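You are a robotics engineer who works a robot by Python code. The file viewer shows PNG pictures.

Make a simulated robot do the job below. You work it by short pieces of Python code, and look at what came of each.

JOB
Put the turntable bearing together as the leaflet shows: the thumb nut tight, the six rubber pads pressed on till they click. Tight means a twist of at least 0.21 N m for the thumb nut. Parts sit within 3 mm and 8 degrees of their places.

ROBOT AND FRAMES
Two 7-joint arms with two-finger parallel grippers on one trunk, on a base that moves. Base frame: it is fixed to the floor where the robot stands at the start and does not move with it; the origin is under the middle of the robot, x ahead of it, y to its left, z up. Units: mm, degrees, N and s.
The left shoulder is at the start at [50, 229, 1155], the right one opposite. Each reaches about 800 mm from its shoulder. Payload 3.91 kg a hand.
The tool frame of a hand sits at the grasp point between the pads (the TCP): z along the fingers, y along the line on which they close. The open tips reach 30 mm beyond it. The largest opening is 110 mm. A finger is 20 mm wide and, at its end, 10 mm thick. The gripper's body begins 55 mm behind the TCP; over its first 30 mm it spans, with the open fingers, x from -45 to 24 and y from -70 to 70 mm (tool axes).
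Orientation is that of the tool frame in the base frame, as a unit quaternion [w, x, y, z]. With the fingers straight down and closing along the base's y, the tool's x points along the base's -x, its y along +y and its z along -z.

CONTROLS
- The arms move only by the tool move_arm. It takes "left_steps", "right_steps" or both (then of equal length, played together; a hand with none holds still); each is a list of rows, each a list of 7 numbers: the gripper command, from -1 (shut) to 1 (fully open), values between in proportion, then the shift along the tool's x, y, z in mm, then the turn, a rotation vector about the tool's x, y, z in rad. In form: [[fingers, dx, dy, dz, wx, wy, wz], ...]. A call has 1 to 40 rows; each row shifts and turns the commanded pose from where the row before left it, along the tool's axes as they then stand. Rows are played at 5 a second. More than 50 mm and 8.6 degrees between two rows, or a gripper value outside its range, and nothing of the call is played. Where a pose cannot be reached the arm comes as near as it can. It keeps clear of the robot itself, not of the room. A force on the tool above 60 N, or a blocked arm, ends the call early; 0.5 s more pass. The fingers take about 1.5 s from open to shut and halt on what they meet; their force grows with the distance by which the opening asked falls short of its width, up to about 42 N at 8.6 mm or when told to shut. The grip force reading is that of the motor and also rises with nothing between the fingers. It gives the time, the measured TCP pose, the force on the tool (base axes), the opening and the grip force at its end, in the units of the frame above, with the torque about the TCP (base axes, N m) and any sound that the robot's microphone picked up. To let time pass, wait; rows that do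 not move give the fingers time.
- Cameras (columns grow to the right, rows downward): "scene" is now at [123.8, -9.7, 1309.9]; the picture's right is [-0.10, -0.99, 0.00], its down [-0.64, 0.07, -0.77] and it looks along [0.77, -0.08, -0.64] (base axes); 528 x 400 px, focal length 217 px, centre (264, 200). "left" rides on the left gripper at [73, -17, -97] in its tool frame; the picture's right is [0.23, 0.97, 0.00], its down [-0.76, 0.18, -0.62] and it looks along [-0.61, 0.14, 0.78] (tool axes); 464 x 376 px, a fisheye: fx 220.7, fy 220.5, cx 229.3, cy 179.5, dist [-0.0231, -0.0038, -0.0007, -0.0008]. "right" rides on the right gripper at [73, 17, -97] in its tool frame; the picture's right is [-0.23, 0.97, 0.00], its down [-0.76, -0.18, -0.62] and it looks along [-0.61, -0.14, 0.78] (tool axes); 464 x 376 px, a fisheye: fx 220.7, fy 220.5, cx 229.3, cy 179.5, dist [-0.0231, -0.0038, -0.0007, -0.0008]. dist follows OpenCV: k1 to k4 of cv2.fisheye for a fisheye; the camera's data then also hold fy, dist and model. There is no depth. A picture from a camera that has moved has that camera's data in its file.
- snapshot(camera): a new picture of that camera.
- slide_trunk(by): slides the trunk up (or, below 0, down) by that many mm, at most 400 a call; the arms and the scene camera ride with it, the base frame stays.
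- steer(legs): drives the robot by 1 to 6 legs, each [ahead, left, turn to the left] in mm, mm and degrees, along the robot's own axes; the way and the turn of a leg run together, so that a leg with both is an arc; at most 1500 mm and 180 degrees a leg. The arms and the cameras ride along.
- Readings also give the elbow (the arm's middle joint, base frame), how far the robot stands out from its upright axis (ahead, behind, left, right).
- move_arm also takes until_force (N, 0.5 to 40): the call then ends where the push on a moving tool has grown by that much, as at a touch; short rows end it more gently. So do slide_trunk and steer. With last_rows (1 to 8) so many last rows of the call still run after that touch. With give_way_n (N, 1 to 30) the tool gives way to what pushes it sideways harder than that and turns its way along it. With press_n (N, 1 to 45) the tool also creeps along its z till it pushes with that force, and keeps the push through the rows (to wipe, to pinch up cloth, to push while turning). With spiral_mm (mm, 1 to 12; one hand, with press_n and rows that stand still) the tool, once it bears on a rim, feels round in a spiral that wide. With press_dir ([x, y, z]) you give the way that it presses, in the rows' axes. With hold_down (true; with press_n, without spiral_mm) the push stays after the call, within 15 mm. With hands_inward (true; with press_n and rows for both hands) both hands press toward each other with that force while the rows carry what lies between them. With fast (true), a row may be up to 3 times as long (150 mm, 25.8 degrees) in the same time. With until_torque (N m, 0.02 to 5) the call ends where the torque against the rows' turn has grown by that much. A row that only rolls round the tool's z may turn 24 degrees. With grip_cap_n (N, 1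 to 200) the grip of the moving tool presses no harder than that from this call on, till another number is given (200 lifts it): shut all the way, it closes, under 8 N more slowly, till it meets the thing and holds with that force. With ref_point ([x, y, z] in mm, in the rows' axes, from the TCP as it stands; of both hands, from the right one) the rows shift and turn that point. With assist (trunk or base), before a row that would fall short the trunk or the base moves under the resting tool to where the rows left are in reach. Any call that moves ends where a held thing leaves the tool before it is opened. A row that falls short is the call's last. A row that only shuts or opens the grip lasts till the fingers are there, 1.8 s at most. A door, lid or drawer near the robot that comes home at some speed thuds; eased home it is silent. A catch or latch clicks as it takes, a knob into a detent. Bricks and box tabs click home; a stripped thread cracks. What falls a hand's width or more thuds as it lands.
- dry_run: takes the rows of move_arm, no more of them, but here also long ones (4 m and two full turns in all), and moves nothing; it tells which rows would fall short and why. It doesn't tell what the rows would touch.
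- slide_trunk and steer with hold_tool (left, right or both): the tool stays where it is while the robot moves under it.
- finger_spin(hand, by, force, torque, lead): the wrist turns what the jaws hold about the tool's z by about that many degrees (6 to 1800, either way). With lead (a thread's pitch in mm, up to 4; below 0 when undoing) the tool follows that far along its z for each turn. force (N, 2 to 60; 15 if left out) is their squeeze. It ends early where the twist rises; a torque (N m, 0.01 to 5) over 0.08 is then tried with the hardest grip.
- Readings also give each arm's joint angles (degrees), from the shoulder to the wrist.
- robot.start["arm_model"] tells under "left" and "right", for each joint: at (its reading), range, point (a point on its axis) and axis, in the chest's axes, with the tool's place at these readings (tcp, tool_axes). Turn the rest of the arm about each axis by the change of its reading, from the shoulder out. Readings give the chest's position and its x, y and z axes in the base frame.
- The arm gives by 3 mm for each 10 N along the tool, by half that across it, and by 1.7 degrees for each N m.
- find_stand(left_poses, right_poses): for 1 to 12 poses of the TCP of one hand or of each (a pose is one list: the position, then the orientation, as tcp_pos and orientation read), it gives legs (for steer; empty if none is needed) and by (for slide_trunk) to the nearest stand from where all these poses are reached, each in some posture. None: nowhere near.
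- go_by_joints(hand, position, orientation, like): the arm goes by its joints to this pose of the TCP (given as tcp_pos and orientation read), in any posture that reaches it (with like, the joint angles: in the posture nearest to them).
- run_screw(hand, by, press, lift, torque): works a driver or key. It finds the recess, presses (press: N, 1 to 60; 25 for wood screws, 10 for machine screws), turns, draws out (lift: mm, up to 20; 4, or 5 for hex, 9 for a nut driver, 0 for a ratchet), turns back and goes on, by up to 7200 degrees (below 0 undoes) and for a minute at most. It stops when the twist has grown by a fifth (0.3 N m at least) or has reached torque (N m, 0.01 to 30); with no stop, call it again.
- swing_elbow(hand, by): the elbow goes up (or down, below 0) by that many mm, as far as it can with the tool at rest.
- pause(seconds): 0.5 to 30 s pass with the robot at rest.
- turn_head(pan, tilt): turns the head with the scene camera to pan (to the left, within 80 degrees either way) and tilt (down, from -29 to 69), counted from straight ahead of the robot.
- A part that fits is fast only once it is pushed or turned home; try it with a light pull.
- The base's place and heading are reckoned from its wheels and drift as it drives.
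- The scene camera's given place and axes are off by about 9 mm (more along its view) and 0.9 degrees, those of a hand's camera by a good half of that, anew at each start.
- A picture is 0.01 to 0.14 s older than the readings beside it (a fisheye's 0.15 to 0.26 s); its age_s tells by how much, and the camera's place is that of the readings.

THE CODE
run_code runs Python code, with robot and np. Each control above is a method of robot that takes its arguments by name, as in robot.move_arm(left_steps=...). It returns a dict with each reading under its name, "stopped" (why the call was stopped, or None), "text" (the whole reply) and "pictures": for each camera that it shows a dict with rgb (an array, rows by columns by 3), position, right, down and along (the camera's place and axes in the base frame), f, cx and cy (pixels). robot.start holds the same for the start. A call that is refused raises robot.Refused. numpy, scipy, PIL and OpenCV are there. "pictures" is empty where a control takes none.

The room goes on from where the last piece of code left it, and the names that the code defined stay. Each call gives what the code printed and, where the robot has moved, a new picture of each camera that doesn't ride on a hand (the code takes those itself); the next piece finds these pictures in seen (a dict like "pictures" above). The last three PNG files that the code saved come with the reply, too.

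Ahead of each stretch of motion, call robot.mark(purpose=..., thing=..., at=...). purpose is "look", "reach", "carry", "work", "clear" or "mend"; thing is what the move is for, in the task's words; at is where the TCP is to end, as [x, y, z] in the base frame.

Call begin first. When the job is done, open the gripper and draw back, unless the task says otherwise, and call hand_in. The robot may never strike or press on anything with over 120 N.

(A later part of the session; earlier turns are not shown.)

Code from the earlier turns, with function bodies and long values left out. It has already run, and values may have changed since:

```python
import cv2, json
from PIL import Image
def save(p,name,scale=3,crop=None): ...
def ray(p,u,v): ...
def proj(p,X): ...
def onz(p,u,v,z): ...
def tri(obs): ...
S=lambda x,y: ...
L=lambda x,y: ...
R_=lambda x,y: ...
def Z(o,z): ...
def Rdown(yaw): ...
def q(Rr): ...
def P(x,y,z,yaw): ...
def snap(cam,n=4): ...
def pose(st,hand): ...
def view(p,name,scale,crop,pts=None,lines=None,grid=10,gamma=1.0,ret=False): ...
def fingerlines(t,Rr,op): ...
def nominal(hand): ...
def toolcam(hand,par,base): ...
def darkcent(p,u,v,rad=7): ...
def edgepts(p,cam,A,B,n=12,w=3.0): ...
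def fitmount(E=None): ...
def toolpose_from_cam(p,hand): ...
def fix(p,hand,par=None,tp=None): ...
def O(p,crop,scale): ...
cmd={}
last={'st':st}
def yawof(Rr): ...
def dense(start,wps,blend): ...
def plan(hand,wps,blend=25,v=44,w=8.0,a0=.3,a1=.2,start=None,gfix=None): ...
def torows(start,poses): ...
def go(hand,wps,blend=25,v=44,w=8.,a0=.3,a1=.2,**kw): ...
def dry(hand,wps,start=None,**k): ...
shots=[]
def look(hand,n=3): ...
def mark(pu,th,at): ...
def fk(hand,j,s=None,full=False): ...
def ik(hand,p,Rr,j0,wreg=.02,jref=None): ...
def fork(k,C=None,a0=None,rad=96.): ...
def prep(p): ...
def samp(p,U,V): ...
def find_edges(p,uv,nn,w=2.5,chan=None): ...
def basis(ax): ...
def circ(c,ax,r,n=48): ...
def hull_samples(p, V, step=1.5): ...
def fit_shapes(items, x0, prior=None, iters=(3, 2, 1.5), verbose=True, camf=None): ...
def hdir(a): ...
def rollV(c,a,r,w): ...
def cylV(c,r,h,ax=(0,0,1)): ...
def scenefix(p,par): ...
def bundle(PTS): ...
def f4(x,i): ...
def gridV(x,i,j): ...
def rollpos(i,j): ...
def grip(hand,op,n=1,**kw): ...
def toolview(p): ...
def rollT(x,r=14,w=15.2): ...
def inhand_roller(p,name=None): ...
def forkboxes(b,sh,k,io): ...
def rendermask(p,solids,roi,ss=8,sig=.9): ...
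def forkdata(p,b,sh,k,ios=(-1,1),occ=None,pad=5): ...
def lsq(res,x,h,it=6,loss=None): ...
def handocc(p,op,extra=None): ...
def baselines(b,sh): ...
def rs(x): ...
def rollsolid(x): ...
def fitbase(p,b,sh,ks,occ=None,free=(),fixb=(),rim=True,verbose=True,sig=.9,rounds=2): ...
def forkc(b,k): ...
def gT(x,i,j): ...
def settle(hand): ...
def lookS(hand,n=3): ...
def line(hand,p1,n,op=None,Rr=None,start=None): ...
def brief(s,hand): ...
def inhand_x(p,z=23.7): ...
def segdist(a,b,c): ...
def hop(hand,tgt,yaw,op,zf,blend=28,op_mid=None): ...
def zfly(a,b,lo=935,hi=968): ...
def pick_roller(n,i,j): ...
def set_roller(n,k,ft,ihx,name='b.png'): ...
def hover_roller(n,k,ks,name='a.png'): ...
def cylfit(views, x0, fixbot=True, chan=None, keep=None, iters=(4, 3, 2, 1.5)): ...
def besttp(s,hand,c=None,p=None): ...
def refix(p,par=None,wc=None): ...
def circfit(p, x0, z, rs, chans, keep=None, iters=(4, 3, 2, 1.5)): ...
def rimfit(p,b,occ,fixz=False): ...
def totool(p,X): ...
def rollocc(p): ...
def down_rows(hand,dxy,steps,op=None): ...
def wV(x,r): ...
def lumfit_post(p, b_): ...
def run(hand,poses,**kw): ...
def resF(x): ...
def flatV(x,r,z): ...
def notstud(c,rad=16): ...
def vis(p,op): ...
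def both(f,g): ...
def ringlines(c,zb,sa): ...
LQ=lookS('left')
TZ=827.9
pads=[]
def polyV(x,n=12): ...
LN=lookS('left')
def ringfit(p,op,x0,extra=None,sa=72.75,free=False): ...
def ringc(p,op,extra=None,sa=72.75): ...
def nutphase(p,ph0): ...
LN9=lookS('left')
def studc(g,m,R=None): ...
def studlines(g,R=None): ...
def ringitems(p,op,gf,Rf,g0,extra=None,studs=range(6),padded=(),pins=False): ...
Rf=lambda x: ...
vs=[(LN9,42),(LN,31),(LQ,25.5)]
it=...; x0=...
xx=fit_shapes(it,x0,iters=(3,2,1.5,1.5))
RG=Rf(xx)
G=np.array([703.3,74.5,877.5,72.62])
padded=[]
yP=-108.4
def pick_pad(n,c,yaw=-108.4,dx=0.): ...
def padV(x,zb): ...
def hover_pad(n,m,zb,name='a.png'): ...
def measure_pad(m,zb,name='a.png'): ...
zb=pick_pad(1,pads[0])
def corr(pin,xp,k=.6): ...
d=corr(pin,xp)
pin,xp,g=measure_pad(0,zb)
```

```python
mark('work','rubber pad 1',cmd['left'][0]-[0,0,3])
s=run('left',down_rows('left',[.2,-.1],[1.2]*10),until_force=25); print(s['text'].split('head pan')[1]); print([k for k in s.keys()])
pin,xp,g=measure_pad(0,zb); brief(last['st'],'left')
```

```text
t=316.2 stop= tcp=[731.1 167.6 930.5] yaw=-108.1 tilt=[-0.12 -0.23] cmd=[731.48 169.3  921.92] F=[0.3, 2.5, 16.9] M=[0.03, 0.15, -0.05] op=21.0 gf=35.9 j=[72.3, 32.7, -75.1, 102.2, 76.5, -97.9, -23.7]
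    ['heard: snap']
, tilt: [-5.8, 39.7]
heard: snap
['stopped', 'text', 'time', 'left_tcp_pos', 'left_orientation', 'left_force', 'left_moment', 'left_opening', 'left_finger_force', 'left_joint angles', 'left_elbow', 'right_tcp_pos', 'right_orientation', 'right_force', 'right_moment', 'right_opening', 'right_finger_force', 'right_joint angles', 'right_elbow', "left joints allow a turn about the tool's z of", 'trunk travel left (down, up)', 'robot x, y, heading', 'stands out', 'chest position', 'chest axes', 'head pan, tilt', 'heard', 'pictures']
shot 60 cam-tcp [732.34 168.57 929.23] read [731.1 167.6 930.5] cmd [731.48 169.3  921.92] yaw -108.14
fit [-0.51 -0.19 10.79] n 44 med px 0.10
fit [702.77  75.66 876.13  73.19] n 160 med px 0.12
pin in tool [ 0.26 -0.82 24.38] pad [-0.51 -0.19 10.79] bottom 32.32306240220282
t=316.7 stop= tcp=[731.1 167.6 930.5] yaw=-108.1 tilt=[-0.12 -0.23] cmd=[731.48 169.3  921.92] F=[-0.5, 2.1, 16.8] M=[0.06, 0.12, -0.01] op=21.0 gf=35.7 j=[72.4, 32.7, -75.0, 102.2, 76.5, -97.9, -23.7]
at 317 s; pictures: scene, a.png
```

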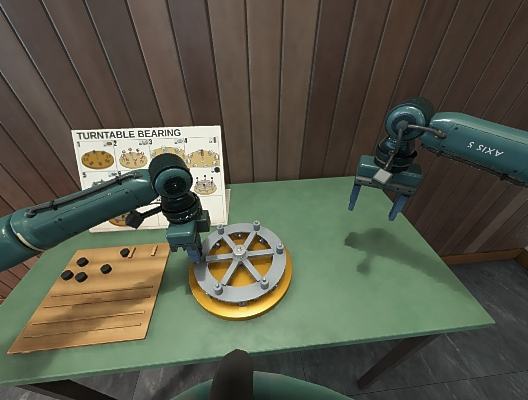

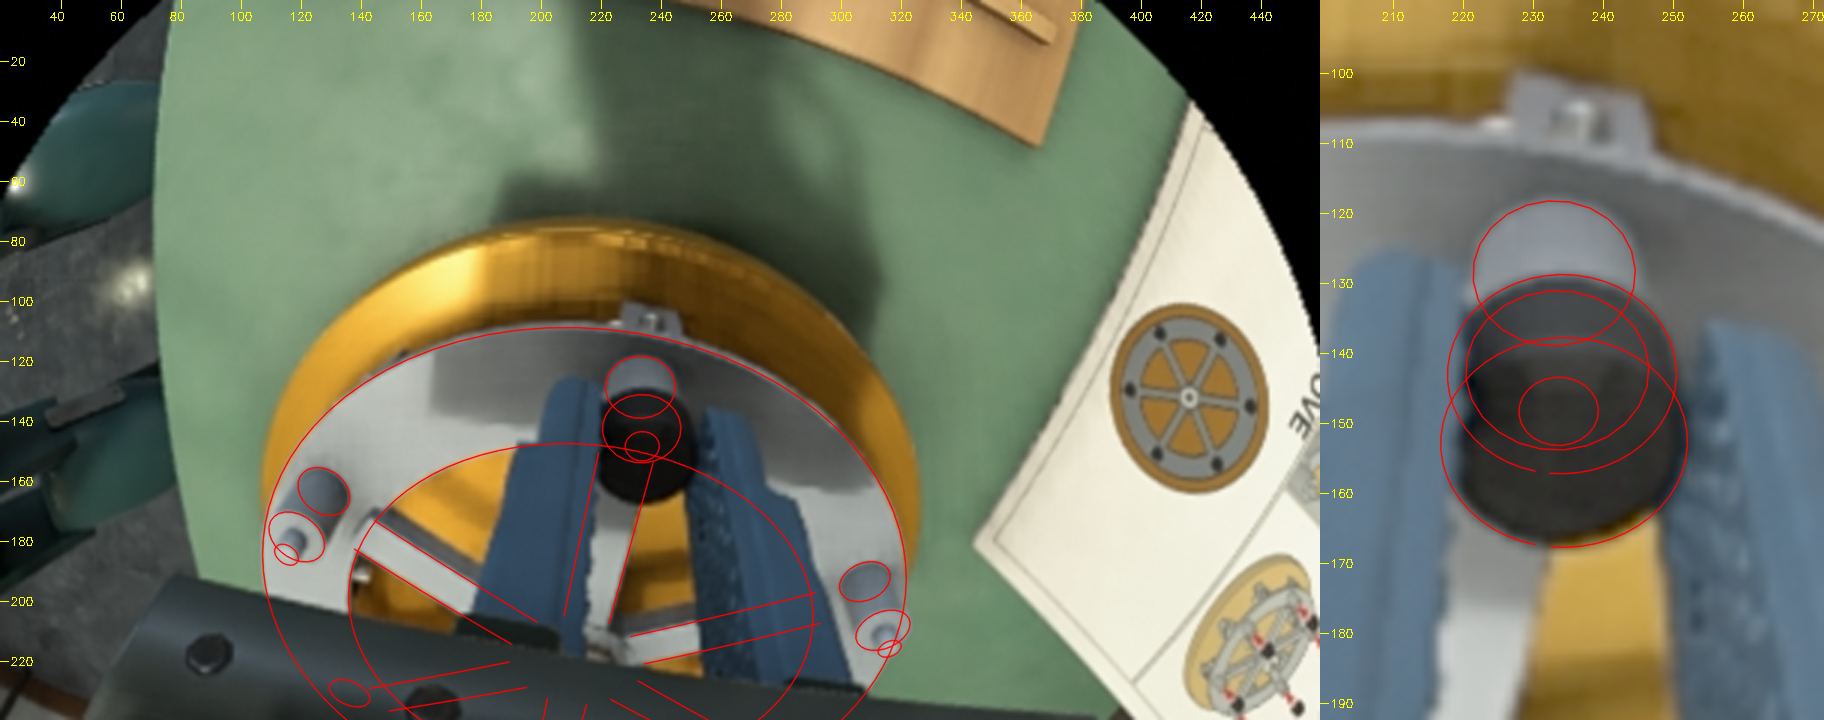

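```python
def pullcheck(zb):
    c=cmd['left']; zs=G[2]+RG['zb']+zb
    ps=line('left',np.r_[c[0][:2],zs],2); ps+=[[np.r_[c[0][:2],zs+1.8],c[1],c[2]]]*3
    s=run('left',ps); return s['left_force'][2]
print(pullcheck(zb))
```

```text
t=317.8 stop= tcp=[730.6 167.9 932.6] yaw=-108.1 tilt=[ 0.16 -0.03] cmd=[731.48 169.3  933.14] F=[-1.0, -0.1, -3.1] M=[0.13, -0.03, 0.01] op=21.0 gf=35.3 j=[72.7, 32.5, -75.0, 102.4, 76.7, -98.5, -23.4]
-3.1
at 318 s; pictures: scene
```

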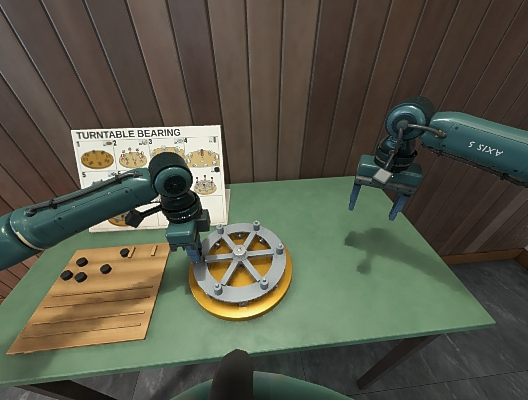

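```python
def release_pad(n,m):
    c=cmd['left']; mark('clear',f'rubber pad {n}',c[0]); p=c[0]-[0,0,1.6]
    run('left',[[p,c[1],c[2]],[p,c[1],33.]]); padded.append(m)
def press_pad(n,m,zb,pin,xp):
    d=corr(pin,xp); gap=pin[2]-zb; assert np.abs(d).max()<4 and 2<gap<8
    tot=gap+4.0
    s=run('left',down_rows('left',d,[1,gap-2.6]+[1.4]*4),until_force=3)
    if s['stopped']:
        print('EARLY TOUCH'); return False
    mark('work',f'rubber pad {n}',cmd['left'][0]-[0,0,3])
    s=run('left',down_rows('left',[0,0],[1.5]*8),until_force=25)
    if 'snap' not in str(s.get('heard')): print('NO SNAP'); return False
    f=pullcheck(zb)
    if f>-1.2: print('PULL?',f); return False
    release_pad(n,m); return True
release_pad(1,0); G[3]=73.0
zb=pick_pad(2,pads[1]); pin,xp,g=hover_pad(2,1,zb); G[3]=g[3]
ok=press_pad(2,1,zb,pin,xp); print(ok)
if not ok: pin,xp,g=measure_pad(1,zb,'b.png')
```

```text
t=318.5 stop= tcp=[730.9 167.7 933.1] yaw=-108.1 tilt=[ 0.16 -0.03] cmd=[731.48 169.3  931.54] F=[0.0, -0.1, 0.5] M=[0.02, 0.05, 0.0] op=32.9 gf=0.0 j=[72.7, 32.5, -75.0, 102.3, 76.7, -98.5, -23.5]
t=322.0 stop= tcp=[838.8 393.8 858.7] yaw=-108.2 tilt=[ 0.16 -0.03] cmd=[837.49 393.35 860.  ] F=[0.3, -0.5, -0.2] M=[-0.02, -0.02, 0.01] op=20.3 gf=36.5 j=[62.8, 59.5, -72.1, 89.5, 76.5, -84.1, -61.9]
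t=325.1 stop= tcp=[637.6 145.7 944.5] yaw=-108.2 tilt=[0.09 0.07] cmd=[637.16 145.43 942.54] F=[1.2, -0.2, -0.5] M=[0.01, 0.03, 0.0] op=20.3 gf=36.4 j=[75.7, 28.4, -79.9, 116.5, 80.1, -98.4, -4.1]
shot 61 cam-tcp [638.73 145.62 943.76] read [637.6 145.9 944.6] cmd [637.16 145.43 942.54] yaw -108.19
fit [ 0.22 -0.43 10.68] n 46 med px 0.10
fit [702.34  76.09 877.87  72.87] n 291 med px 0.10
pin in tool [ 0.89 -1.73 37.23] pad [ 0.22 -0.43 10.68] bottom 31.236349512328047
off [ 0.67 -1.51] e [0.52 0.51]
t=327.1 stop= tcp=[636.8 146.1 932.8] yaw=-108.2 tilt=[ 0.16 -0.03] cmd=[636.33 146.73 932.55] F=[0.3, 0.9, -1.1] M=[-0.02, 0.01, 0.0] op=20.3 gf=36.7 j=[74.6, 28.6, -80.8, 116.6, 78.6, -97.6, -4.2]
t=328.9 stop= tcp=[635.  146.8 930. ] yaw=-108.1 tilt=[-0.09 -0.07] cmd=[636.33 146.73 920.55] F=[-1.4, 2.9, 21.1] M=[0.11, 0.11, 0.04] op=20.3 gf=37.1 j=[74.1, 28.6, -81.0, 116.5, 78.1, -97.2, -4.4]
    ['heard: snap']
t=330.0 stop= tcp=[636.  145.9 932.3] yaw=-108.2 tilt=[0.35 0.11] cmd=[636.33 146.73 932.05] F=[-0.5, 0.2, -4.4] M=[0.13, 0.1, 0.0] op=20.3 gf=36.2 j=[74.4, 28.3, -80.8, 116.3, 78.6, -97.6, -4.3]
t=331.0 stop= tcp=[636.1 145.7 931.9] yaw=-108.1 tilt=[ 0.07 -0.09] cmd=[636.33 146.73 930.45] F=[-0.5, 0.2, -0.5] M=[0.02, 0.0, -0.01] op=32.7 gf=0.0 j=[74.3, 28.3, -80.9, 116.5, 78.2, -97.5, -4.2]
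True
at 331 s; pictures: scene, a.png
```

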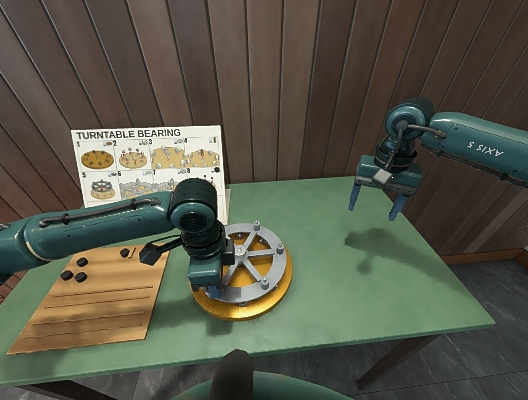

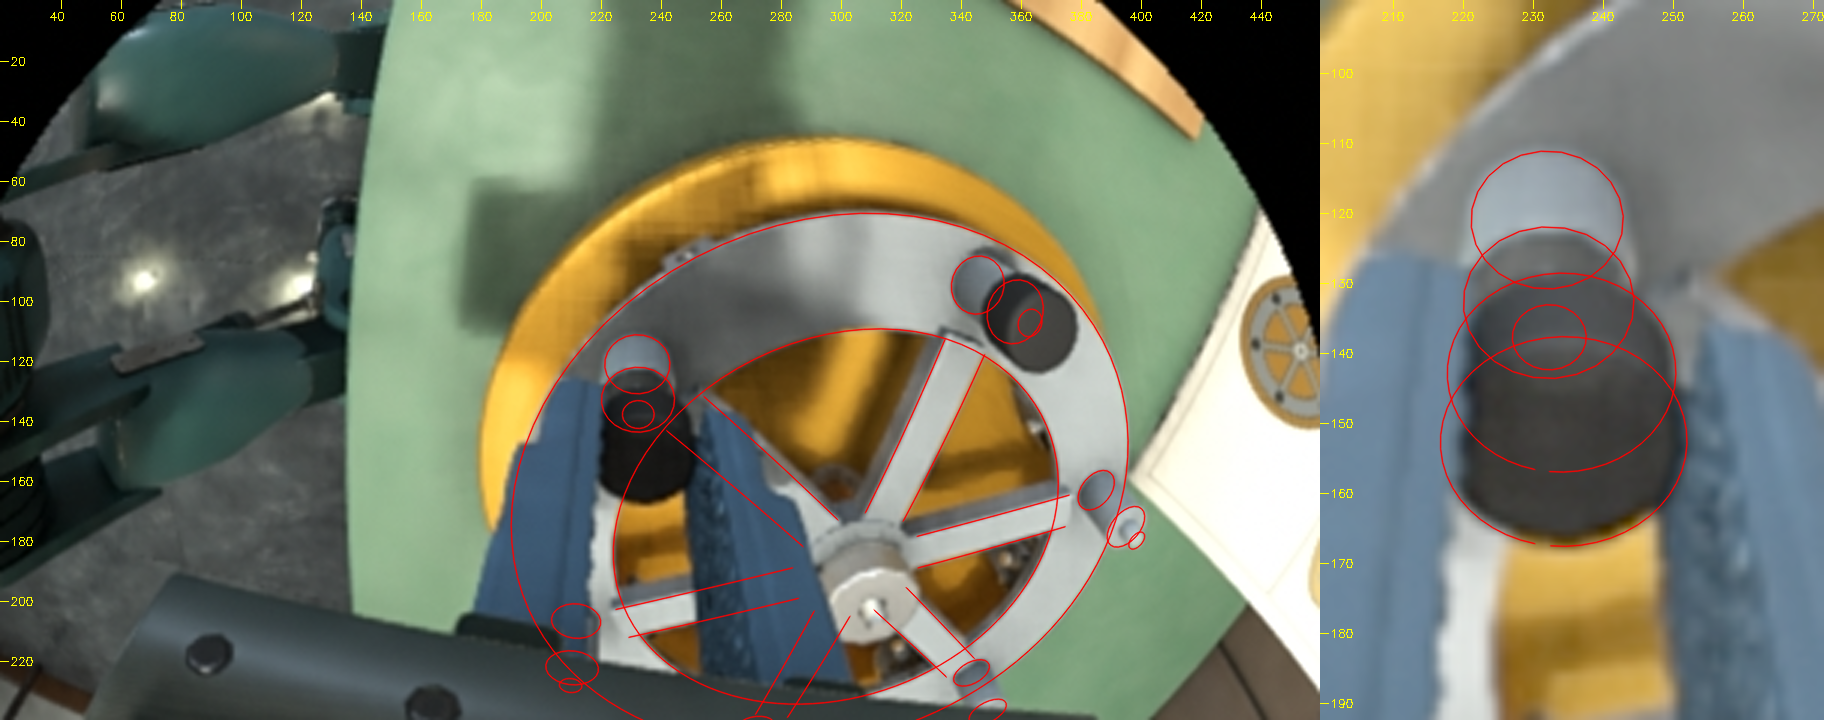

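```python
G[:2]=[702.9,75.2]
zb=pick_pad(3,pads[2],dx=1.5); pin,xp,g=hover_pad(3,2,zb); G[3]=g[3]
ok=press_pad(3,2,zb,pin,xp); print(ok)
if not ok: pin,xp,g=measure_pad(2,zb,'b.png')
```

```text
t=334.7 stop= tcp=[873.2 352.4 861.4] yaw=-108.1 tilt=[ 0.07 -0.09] cmd=[873.88 352.57 860.  ] F=[-0.4, -0.9, -0.4] M=[0.0, 0.04, 0.0] op=20.4 gf=37.0 j=[69.5, 49.8, -78.2, 78.2, 77.9, -83.5, -62.6]
t=338.0 stop= tcp=[608.2  51.8 944.2] yaw=-108.1 tilt=[ 0.07 -0.09] cmd=[608.36  53.59 944.22] F=[-1.3, 0.8, -0.1] M=[-0.01, -0.01, -0.03] op=20.4 gf=36.4 j=[77.2, 9.8, -81.3, 103.0, 79.1, -99.1, 1.0]
shot 62 cam-tcp [608.78  51.63 944.46] read [607.8  51.9 944.3] cmd [608.36  53.59 944.22] yaw -108.02
fit [-0.85 -0.18 10.85] n 39 med px 0.18
fit [701.65  74.47 876.92  73.11] n 513 med px 0.10
pin in tool [ 0.13 -0.97 38.69] pad [-0.85 -0.18 10.85] bottom 32.92318465004996
off [ 0.98 -0.89] e [-1.86  0.25]
t=340.1 stop= tcp=[606.9  52.3 934.7] yaw=-108.1 tilt=[ 0.07 -0.09] cmd=[607.62  53.69 934.46] F=[0.7, 0.3, -0.2] M=[0.03, -0.02, 0.0] op=20.4 gf=36.8 j=[76.3, 10.0, -82.2, 103.2, 77.9, -98.3, 0.9]
t=341.9 stop= tcp=[607.8  52.5 930.4] yaw=-108.2 tilt=[-0.12 -0.23] cmd=[607.62  53.69 922.46] F=[-1.3, 0.8, 18.2] M=[0.07, 0.06, 0.02] op=20.4 gf=36.6 j=[75.8, 10.1, -82.5, 103.1, 77.2, -97.8, 0.7]
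    ['heard: snap']
t=343.1 stop= tcp=[607.4  53.6 933.4] yaw=-108.1 tilt=[0.12 0.23] cmd=[607.62  53.69 933.74] F=[0.7, -0.2, -3.8] M=[-0.01, 0.19, 0.02] op=20.4 gf=35.9 j=[76.0, 10.1, -82.1, 103.1, 77.9, -98.2, 0.7]
t=343.8 stop= tcp=[607.3  53.2 933.5] yaw=-108.1 tilt=[0.09 0.07] cmd=[607.62  53.69 932.14] F=[0.2, 0.1, 0.2] M=[0.0, 0.03, 0.06] op=33.5 gf=0.1 j=[76.0, 10.1, -82.2, 103.2, 77.6, -98.1, 0.8]
True
at 344 s; pictures: scene, a.png
```

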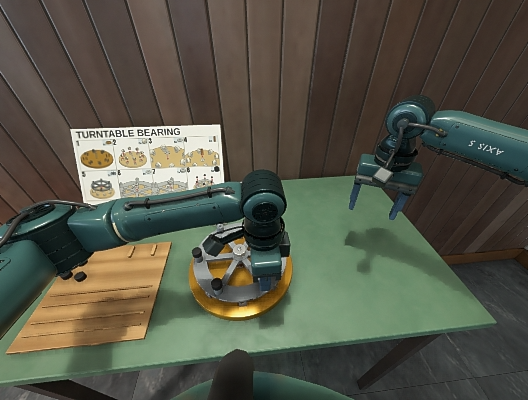

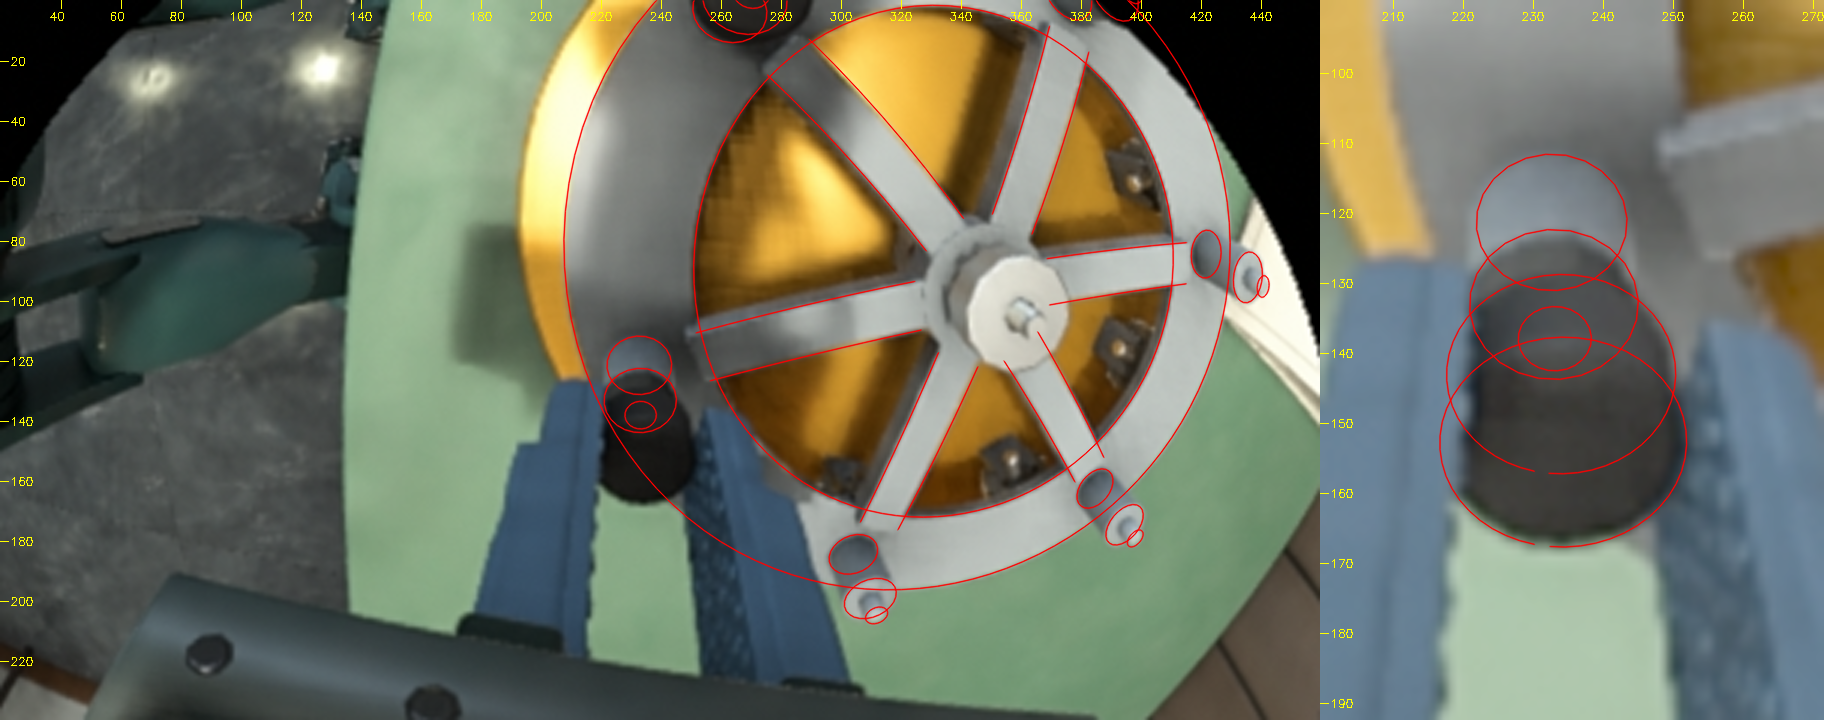

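```python
G[:2]=[702.6,75.0]
zb=pick_pad(4,pads[3]); pin,xp,g=hover_pad(4,3,zb); G[3]=g[3]
ok=press_pad(4,3,zb,pin,xp); print(ok)
if not ok: pin,xp,g=measure_pad(3,zb,'b.png')
```

```text
t=348.2 stop= tcp=[836.4 448.1 861.2] yaw=-108.1 tilt=[0.09 0.07] cmd=[836.7  448.63 860.  ] F=[-0.3, 0.1, 0.4] M=[-0.03, 0.02, -0.02] op=20.8 gf=36.3 j=[65.5, 66.6, -77.3, 89.3, 80.5, -80.0, -68.0]
t=352.0 stop= tcp=[673.7 -17.6 942.5] yaw=-108.1 tilt=[0.09 0.07] cmd=[674.42 -17.79 944.4 ] F=[0.4, 0.3, 0.3] M=[-0.04, 0.04, 0.0] op=20.8 gf=36.0 j=[79.5, -1.0, -80.5, 76.3, 77.4, -96.7, -14.7]
shot 63 cam-tcp [674.88 -16.5  943.19] read [673.5 -17.8 943. ] cmd [674.42 -17.79 944.4 ] yaw -108.15
fit [ 1.32 -0.21 10.66] n 45 med px 0.16
fit [702.19  74.12 878.47  72.91] n 439 med px 0.10
pin in tool [-0.95  0.22 36.04] pad [ 1.32 -0.21 10.66] bottom 33.09676123180259
off [-2.27  0.32] e [-0.03 -0.78]
t=354.0 stop= tcp=[674.1 -19.5 939.8] yaw=-108.1 tilt=[0.09 0.07] cmd=[673.56 -19.92 937.45] F=[-0.4, -0.1, -0.5] M=[-0.02, -0.04, 0.03] op=20.8 gf=36.3 j=[79.2, -1.4, -80.8, 75.8, 77.1, -96.4, -14.8]
t=355.8 stop= tcp=[673.1 -20.6 931.8] yaw=-108.2 tilt=[ 0.13 -0.19] cmd=[673.56 -19.92 925.45] F=[0.6, 3.1, 13.7] M=[0.15, -0.02, -0.04] op=20.8 gf=35.8 j=[78.5, -1.7, -81.2, 75.4, 76.3, -95.8, -15.0]
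    ['heard: snap']
t=356.9 stop= tcp=[673.6 -19.6 931.6] yaw=-108.1 tilt=[-0.09 -0.07] cmd=[673.56 -19.92 933.91] F=[0.2, 1.9, -3.4] M=[-0.1, -0.03, 0.0] op=20.8 gf=35.9 j=[78.5, -1.4, -81.0, 75.8, 76.5, -95.9, -14.9]
t=357.6 stop= tcp=[674.7 -20.  934.4] yaw=-108.1 tilt=[-0.25 -0.04] cmd=[673.56 -19.92 932.31] F=[0.5, -0.5, 0.3] M=[-0.02, 0.02, 0.01] op=33.0 gf=0.1 j=[78.6, -1.5, -80.9, 75.6, 76.5, -95.9, -15.1]
True
at 358 s; pictures: scene, a.png
```

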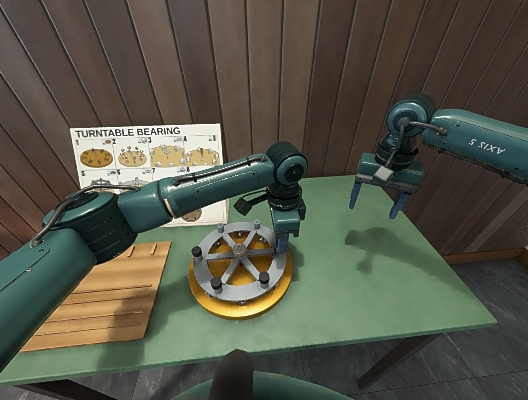

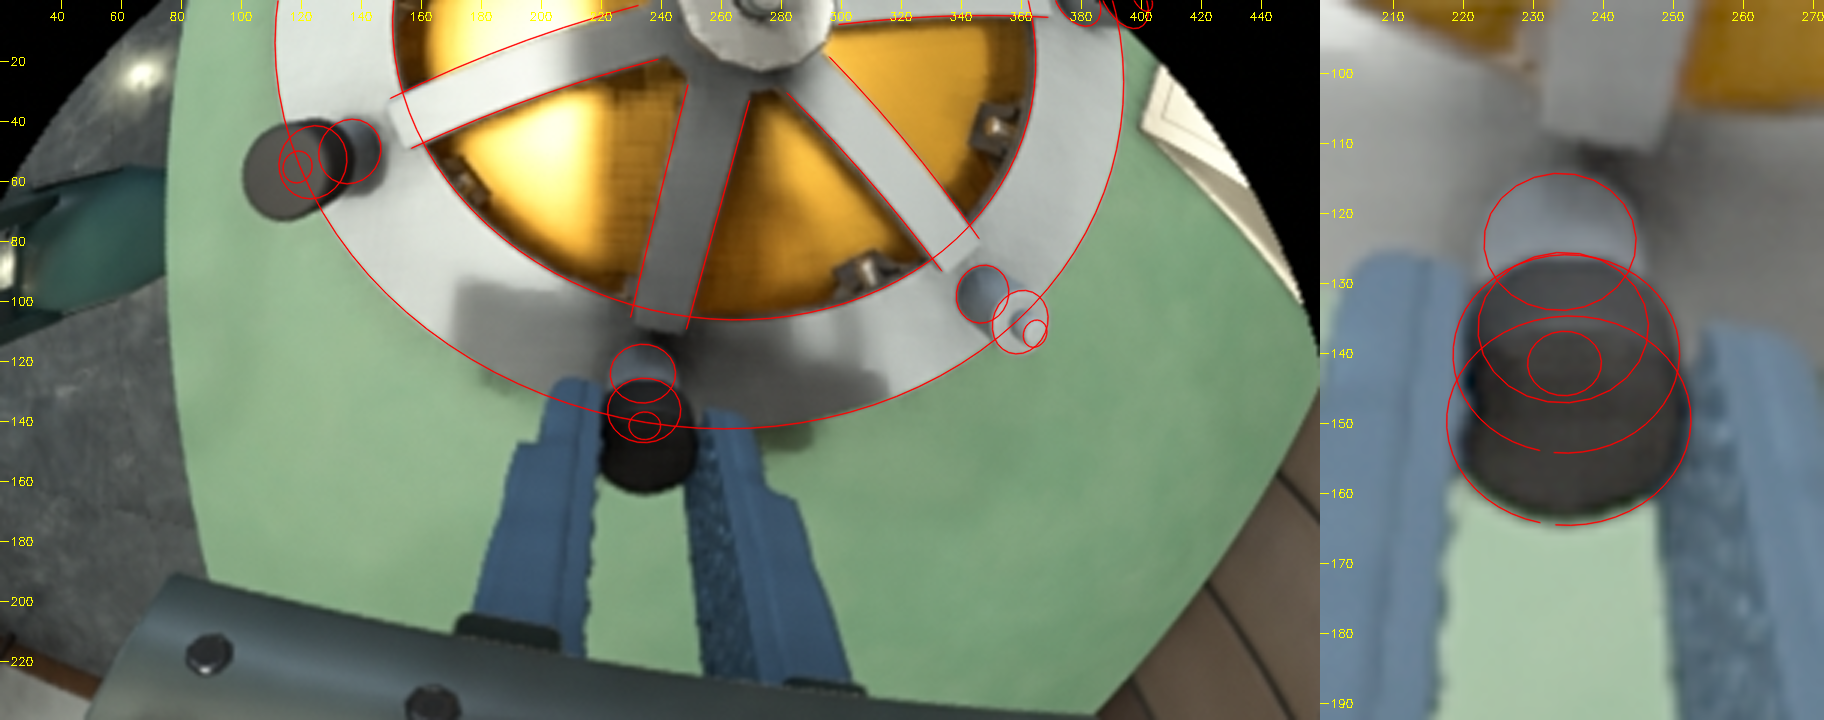

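```python
def press_pad(n,m,zb,pin,xp):
    d=corr(pin,xp); gap=pin[2]-zb; assert np.abs(d).max()<4 and 2<gap<8
    zs=G[2]+RG['zb']+zb; tot=cmd['left'][0][2]-(zs+3)
    s=run('left',down_rows('left',d,[1,max(gap-2.6,.5)]+[(tot-1-max(gap-2.6,.5))/5]*5),until_force=3)
    if s['stopped']:
        print('EARLY TOUCH'); return False
    mark('work',f'rubber pad {n}',cmd['left'][0]-[0,0,3])
    s=run('left',down_rows('left',[0,0],[1.5]*8),until_force=25)
    if 'snap' not in str(s.get('heard')): print('NO SNAP'); return False
    f=pullcheck(zb)
    if f>-1.2: print('PULL?',f); return False
    release_pad(n,m); return True
zb=pick_pad(5,pads[4],yaw=-84); pin,xp,g=hover_pad(5,4,zb); G[3]=g[3]
ok=press_pad(5,4,zb,pin,xp); print(ok)
if not ok: pin,xp,g=measure_pad(4,zb,'b.png')
```

```text
t=362.3 stop= tcp=[854.9 482.5 860. ] yaw=-83.8 tilt=[-0.09  0.08] cmd=[857.25 481.8  860.  ] F=[0.0, -0.5, -0.4] M=[0.02, -0.01, 0.02] op=20.6 gf=35.8 j=[64.4, 67.1, -73.9, 82.5, 81.5, -81.2, -51.4]
t=365.9 stop= tcp=[768.    1.6 944.4] yaw=-108.4 tilt=[-0.09 -0.07] cmd=[768.63   3.97 943.77] F=[0.4, -0.2, 0.2] M=[0.01, 0.01, 0.0] op=20.6 gf=35.3 j=[81.5, 0.3, -79.1, 60.1, 77.1, -94.8, -32.2]
shot 64 cam-tcp [770.54   2.57 944.06] read [767.9   1.9 944.4] cmd [768.63   3.97 943.77] yaw -108.32
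fit [-1.32 -0.23 10.68] n 41 med px 0.11
fit [704.02  75.29 878.2   72.62] n 420 med px 0.10
pin in tool [ 1.94  0.82 37.6 ] pad [-1.32 -0.23 10.68] bottom 32.47423353220199
off [3.27 0.94] e [-1.87  0.15]
t=368.4 stop=stopped in row 7 (left hand): the force on the tool changed by as much as was asked; the c tcp=[770.3   5.1 938.8] yaw=-108.4 tilt=[-0.09 -0.07] cmd=[770.28   5.68 938.8 ] F=[0.4, 0.6, 1.3] M=[-0.01, -0.02, 0.0] op=20.6 gf=35.7 j=[80.8, 1.0, -79.2, 60.4, 76.7, -94.4, -32.6]
EARLY TOUCH
False
shot 65 cam-tcp [771.57   5.95 939.21] read [770.3   5.1 938.8] cmd [770.28   5.68 938.8 ] yaw -108.34
fit [-1.3  -0.18 10.7 ] n 45 med px 0.10
fit [703.57  74.54 878.65  72.55] n 422 med px 0.11
pin in tool [-2.6  -0.47 31.55] pad [-1.3  -0.18 10.7 ] bottom 32.47423353220199
at 369 s; pictures: scene, a.png, b.png
```

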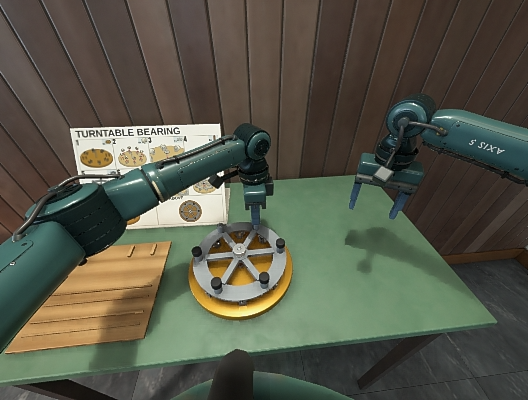

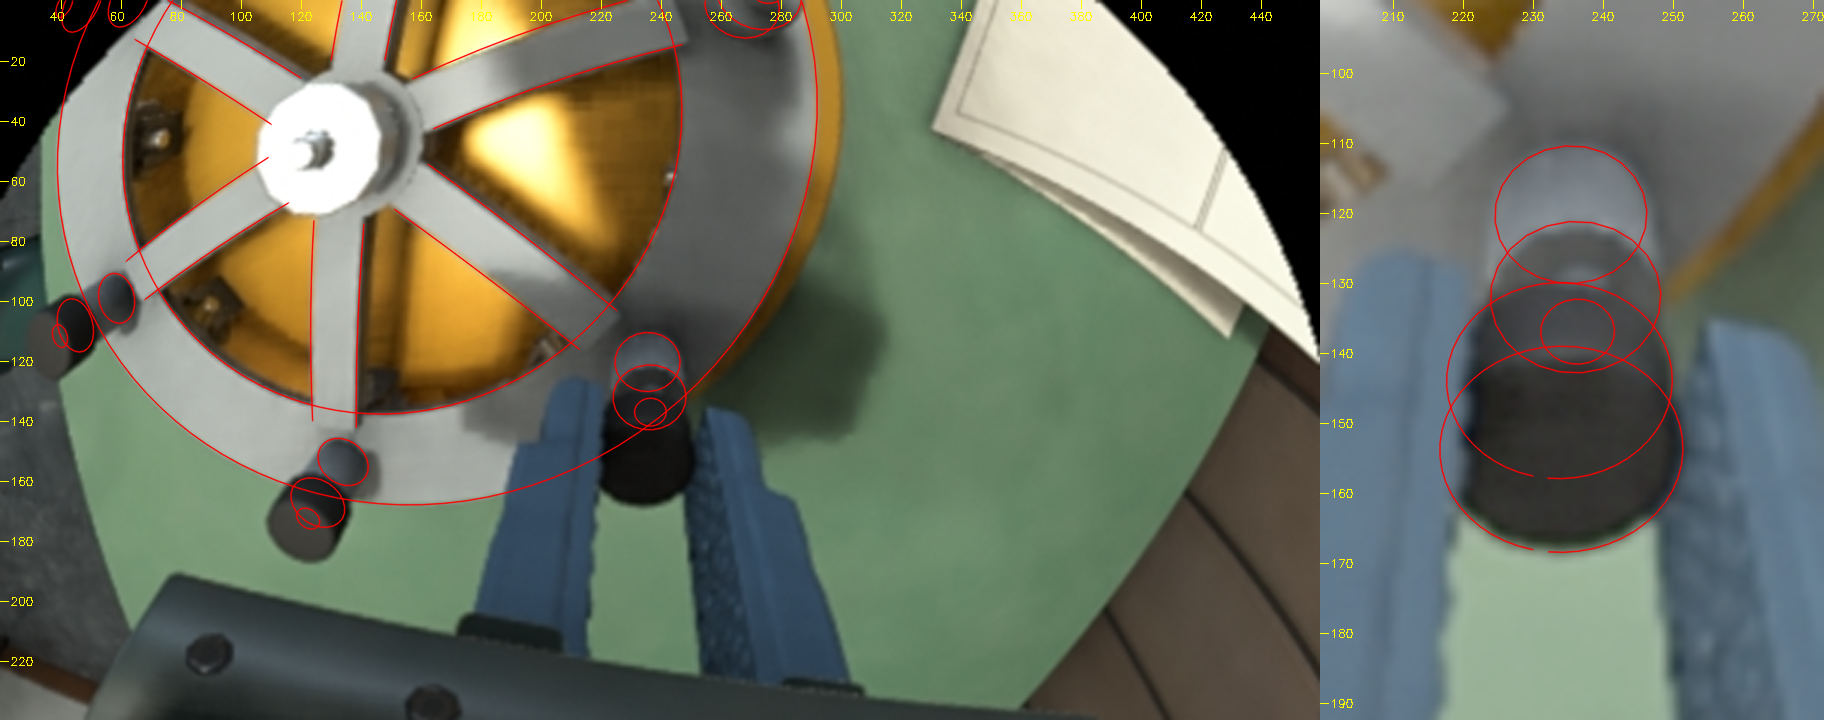

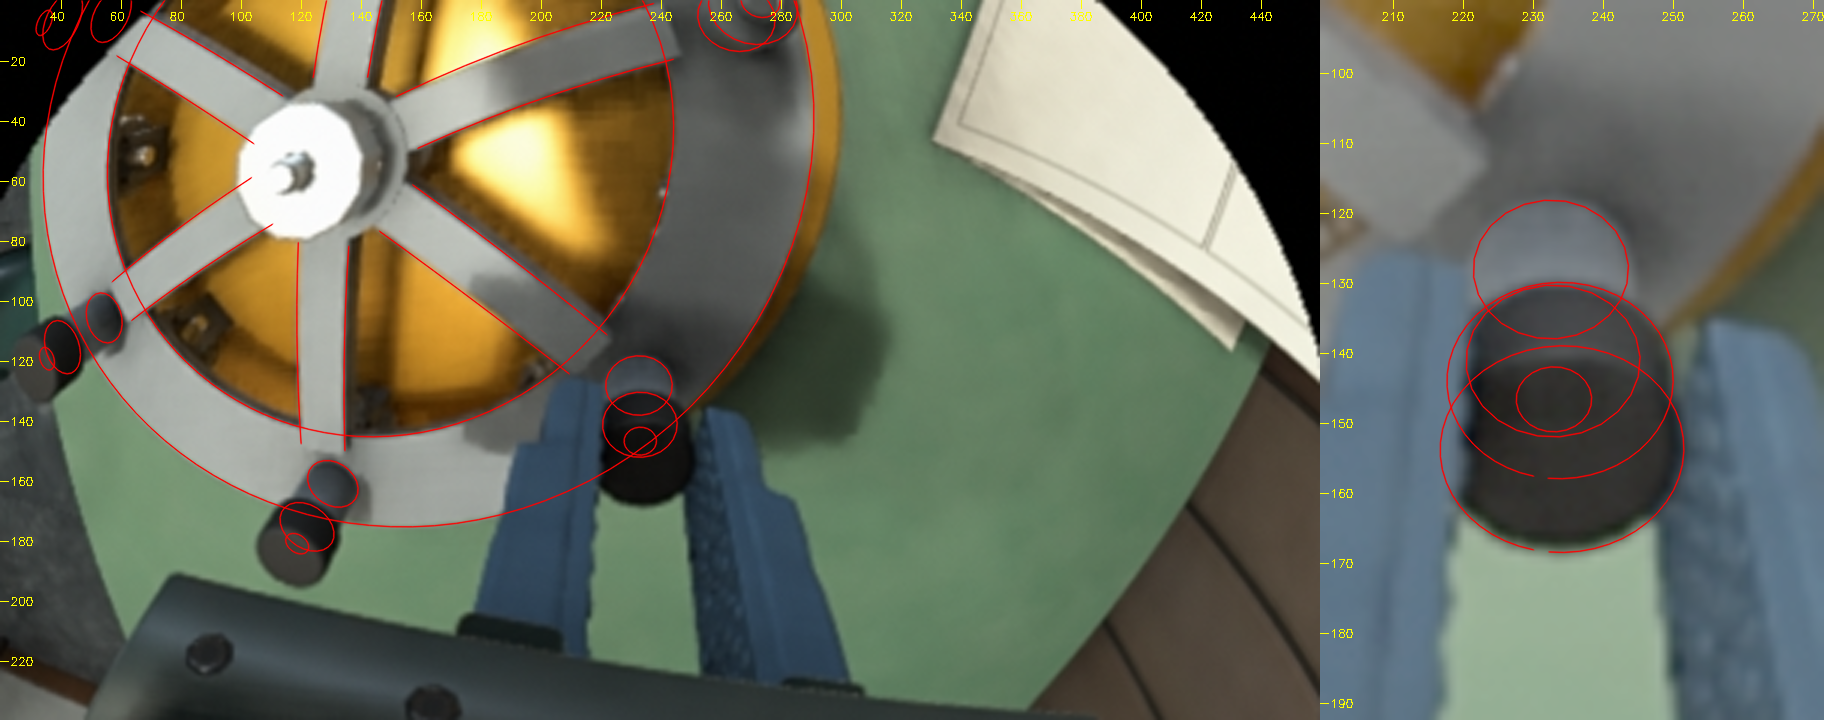

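```python
def recentre(d,zb):
    c=cmd['left']; zs=G[2]+RG['zb']+zb; ps=[]
    for f,dz_ in [(.6,-.3),(1,-.1),(1,.6),(1,1.6),(1,2.8),(1,c[0][2]-(zs+3))]:
        ps.append([c[0]+c[1].apply([d[0]*f,d[1]*f,dz_]),c[1],c[2]])
    return run('left',ps,until_force=3)
def finish_pad(n,m,zb):
    mark('work',f'rubber pad {n}',cmd['left'][0]-[0,0,3])
    s=run('left',down_rows('left',[0,0],[1.5]*8),until_force=25)
    if 'snap' not in str(s.get('heard')): print('NO SNAP'); return False
    f=pullcheck(zb)
    if f>-1.2: print('PULL?',f); return False
    release_pad(n,m); return True
s=recentre([-1.1,-.3],zb)
ok=(not s['stopped']) and finish_pad(5,4,zb); print(ok)
if not ok: pin,xp,g=measure_pad(4,zb,'b.png')
```

```text
t=370.4 stop= tcp=[769.5   3.1 933.5] yaw=-108.4 tilt=[-0.09 -0.07] cmd=[769.65   4.73 934.49] F=[0.7, 0.1, -0.6] M=[0.0, 0.01, -0.02] op=20.6 gf=35.5 j=[80.4, 0.6, -79.4, 60.0, 76.4, -94.0, -32.6]
t=372.2 stop= tcp=[769.7   4.2 930.3] yaw=-108.4 tilt=[-0.46 -0.34] cmd=[769.65   4.73 922.49] F=[1.0, -1.4, 17.8] M=[0.03, 0.11, 0.03] op=20.6 gf=35.6 j=[79.9, 0.7, -79.4, 60.1, 75.9, -93.5, -32.8]
    ['heard: snap']
t=373.3 stop= tcp=[770.1   4.7 930.5] yaw=-108.4 tilt=[-0.4  -0.43] cmd=[769.65   4.73 933.29] F=[-1.0, -1.1, 0.1] M=[-0.09, -0.12, 0.02] op=20.6 gf=35.1 j=[80.0, 1.0, -79.3, 60.6, 75.8, -93.7, -32.4]
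PULL? 0.1
False
shot 66 cam-tcp [771.87   5.   931.38] read [770.2   4.2 931.3] cmd [769.65   4.73 933.29] yaw -108.13
fit [-1.43 -0.2  10.72] n 45 med px 0.10
fit [702.82  74.73 878.76  73.26] n 388 med px 0.10
pin in tool [-0.32 -0.8  24.02] pad [-1.43 -0.2  10.72] bottom 32.47423353220199
at 374 s; pictures: scene, b.png
```

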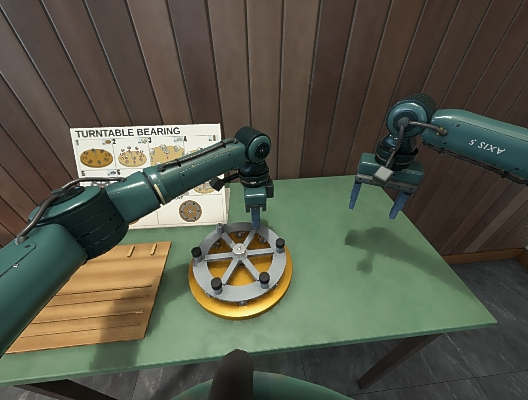

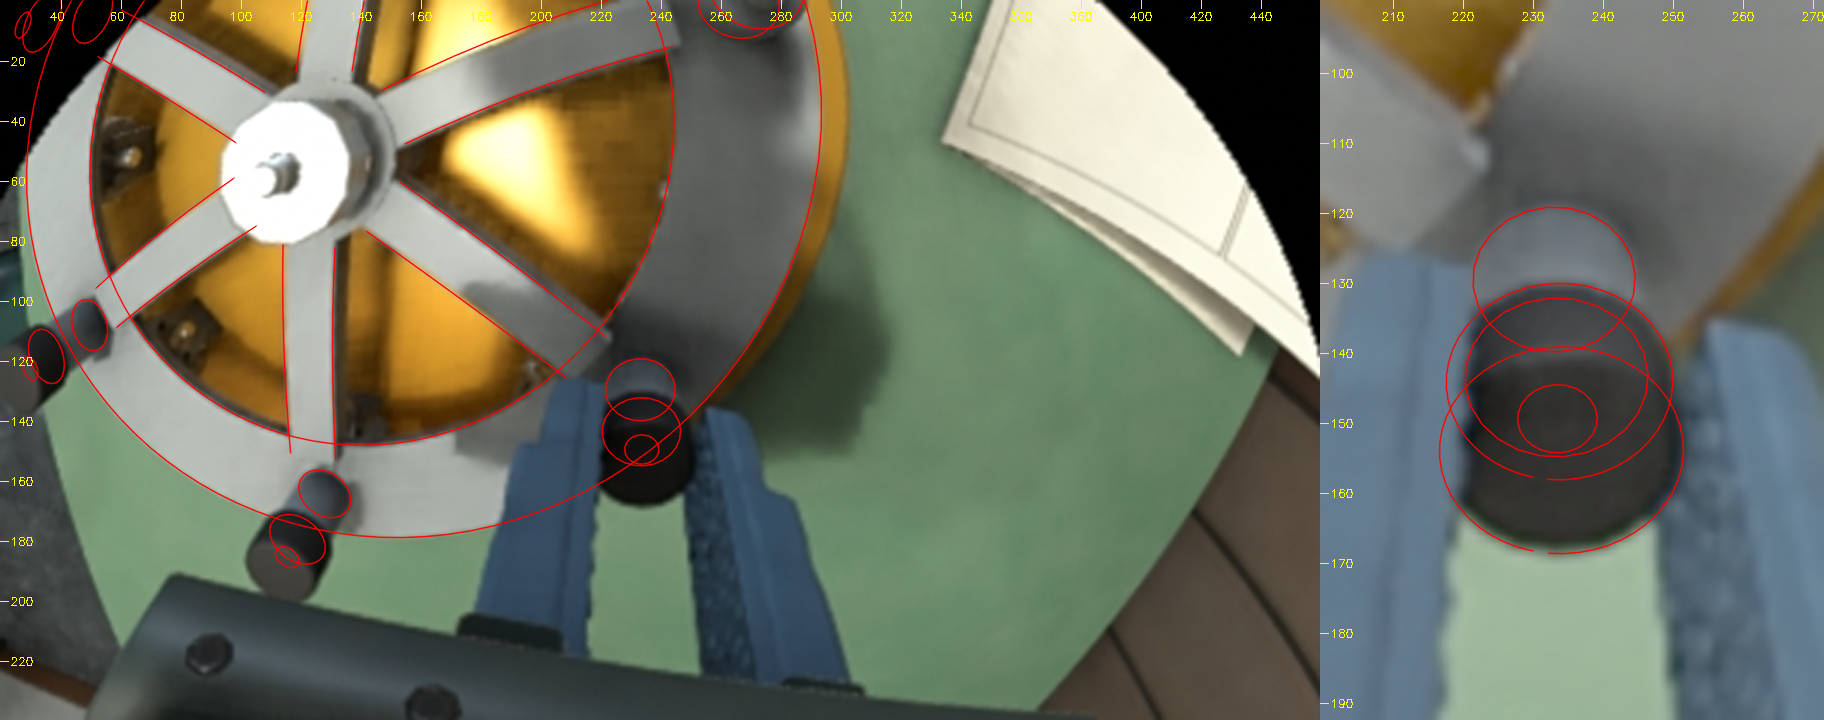

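```python
brief(last['st'],'left')
f=last['st']['left_force'][2]
if f>-1.5:
    c=cmd['left']; s=run('left',[[c[0]+[0,0,1.5],c[1],c[2]]]*3); f=s['left_force'][2]
print(f)
if f<-1.2: release_pad(5,4)
```

```text
t=373.8 stop= tcp=[770.2   4.2 931.3] yaw=-108.1 tilt=[-0.16  0.03] cmd=[769.65   4.73 933.29] F=[1.3, -0.7, 0.1] M=[-0.08, -0.22, 0.0] op=20.6 gf=34.9 j=[80.0, 0.7, -79.2, 60.0, 76.1, -94.0, -32.7]
t=374.5 stop= tcp=[770.1   4.2 932.1] yaw=-108.2 tilt=[-0.04  0.25] cmd=[769.65   4.73 934.79] F=[0.4, 0.4, -3.5] M=[-0.1, -0.24, -0.03] op=20.6 gf=34.8 j=[80.1, 0.5, -79.1, 59.5, 76.2, -94.1, -33.0]
-3.5
t=375.4 stop= tcp=[769.3   3.3 931.3] yaw=-108.2 tilt=[-0.2   0.28] cmd=[769.65   4.73 933.19] F=[-0.3, 0.0, -0.3] M=[0.01, 0.02, -0.03] op=33.6 gf=0.1 j=[80.1, 0.5, -79.1, 59.7, 76.2, -94.2, -32.9]
at 375 s; pictures: scene
```

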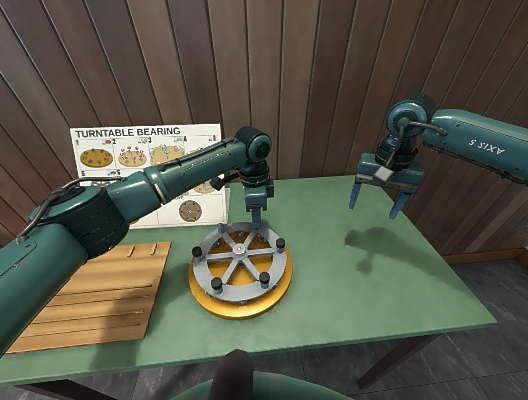

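```python
G[:2]=[703.0,74.8]; G[3]=73.0
zb=pick_pad(6,pads[5]); pin,xp,g=hover_pad(6,5,zb); G[3]=g[3]
ok=press_pad(6,5,zb,pin,xp); print(ok)
if not ok: pin,xp,g=measure_pad(5,zb,'b.png'); brief(last['st'],'left')
```

```text
t=379.5 stop= tcp=[885.9 454.7 858.6] yaw=-108.2 tilt=[-0.04  0.25] cmd=[886.56 453.71 860.  ] F=[1.5, 0.2, 0.2] M=[0.01, 0.0, -0.01] op=21.0 gf=36.2 j=[67.5, 59.5, -75.0, 74.2, 80.6, -82.7, -76.7]
t=382.7 stop= tcp=[797.6  97.8 941.1] yaw=-108.2 tilt=[-0.2   0.28] cmd=[797.49  96.62 942.43] F=[-0.4, -0.2, -0.3] M=[0.01, -0.03, 0.04] op=20.9 gf=36.4 j=[78.6, 17.3, -76.8, 75.1, 77.2, -96.5, -34.8]
shot 67 cam-tcp [798.77  97.48 940.28] read [797.6  98.  941.4] cmd [797.49  96.62 942.43] yaw -108.25
fit [-0.14 -0.17 11.74] n 36 med px 0.16
fit [703.47  75.07 878.39  72.83] n 262 med px 0.11
pin in tool [-1.15  0.85 34.2 ] pad [-0.14 -0.17 11.74] bottom 31.13279335367872
off [-1.01  0.93] e [ 1.56 -0.24]
t=385.0 stop= tcp=[798.9  96.9 930.9] yaw=-108.2 tilt=[-0.04  0.25] cmd=[798.22  96.3  933.15] F=[-0.4, 0.1, -0.5] M=[0.0, -0.02, -0.04] op=20.9 gf=35.8 j=[77.8, 17.1, -77.1, 74.5, 76.5, -95.6, -35.1]
t=386.8 stop= tcp=[799.8  97.  929.3] yaw=-108.2 tilt=[-0.25 -0.04] cmd=[798.22  96.3  921.15] F=[1.1, 1.3, 18.4] M=[0.08, 0.07, 0.0] op=20.9 gf=35.6 j=[77.5, 17.0, -77.1, 74.2, 76.1, -95.2, -35.3]
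    ['heard: snap']
t=387.9 stop= tcp=[799.3  97.5 929.6] yaw=-108.1 tilt=[-0.09 -0.07] cmd=[798.22  96.3  931.95] F=[1.4, 0.1, -1.2] M=[-0.07, -0.21, 0.03] op=20.9 gf=35.7 j=[77.5, 17.3, -77.0, 74.9, 76.0, -95.4, -34.9]
t=388.6 stop= tcp=[797.5  97.1 928.3] yaw=-108.1 tilt=[-0.09 -0.07] cmd=[798.22  96.3  930.35] F=[1.1, 0.5, -0.7] M=[0.01, 0.01, 0.0] op=32.6 gf=0.1 j=[77.3, 17.2, -77.1, 75.2, 75.9, -95.3, -34.6]
True
at 389 s; pictures: scene, a.png
```

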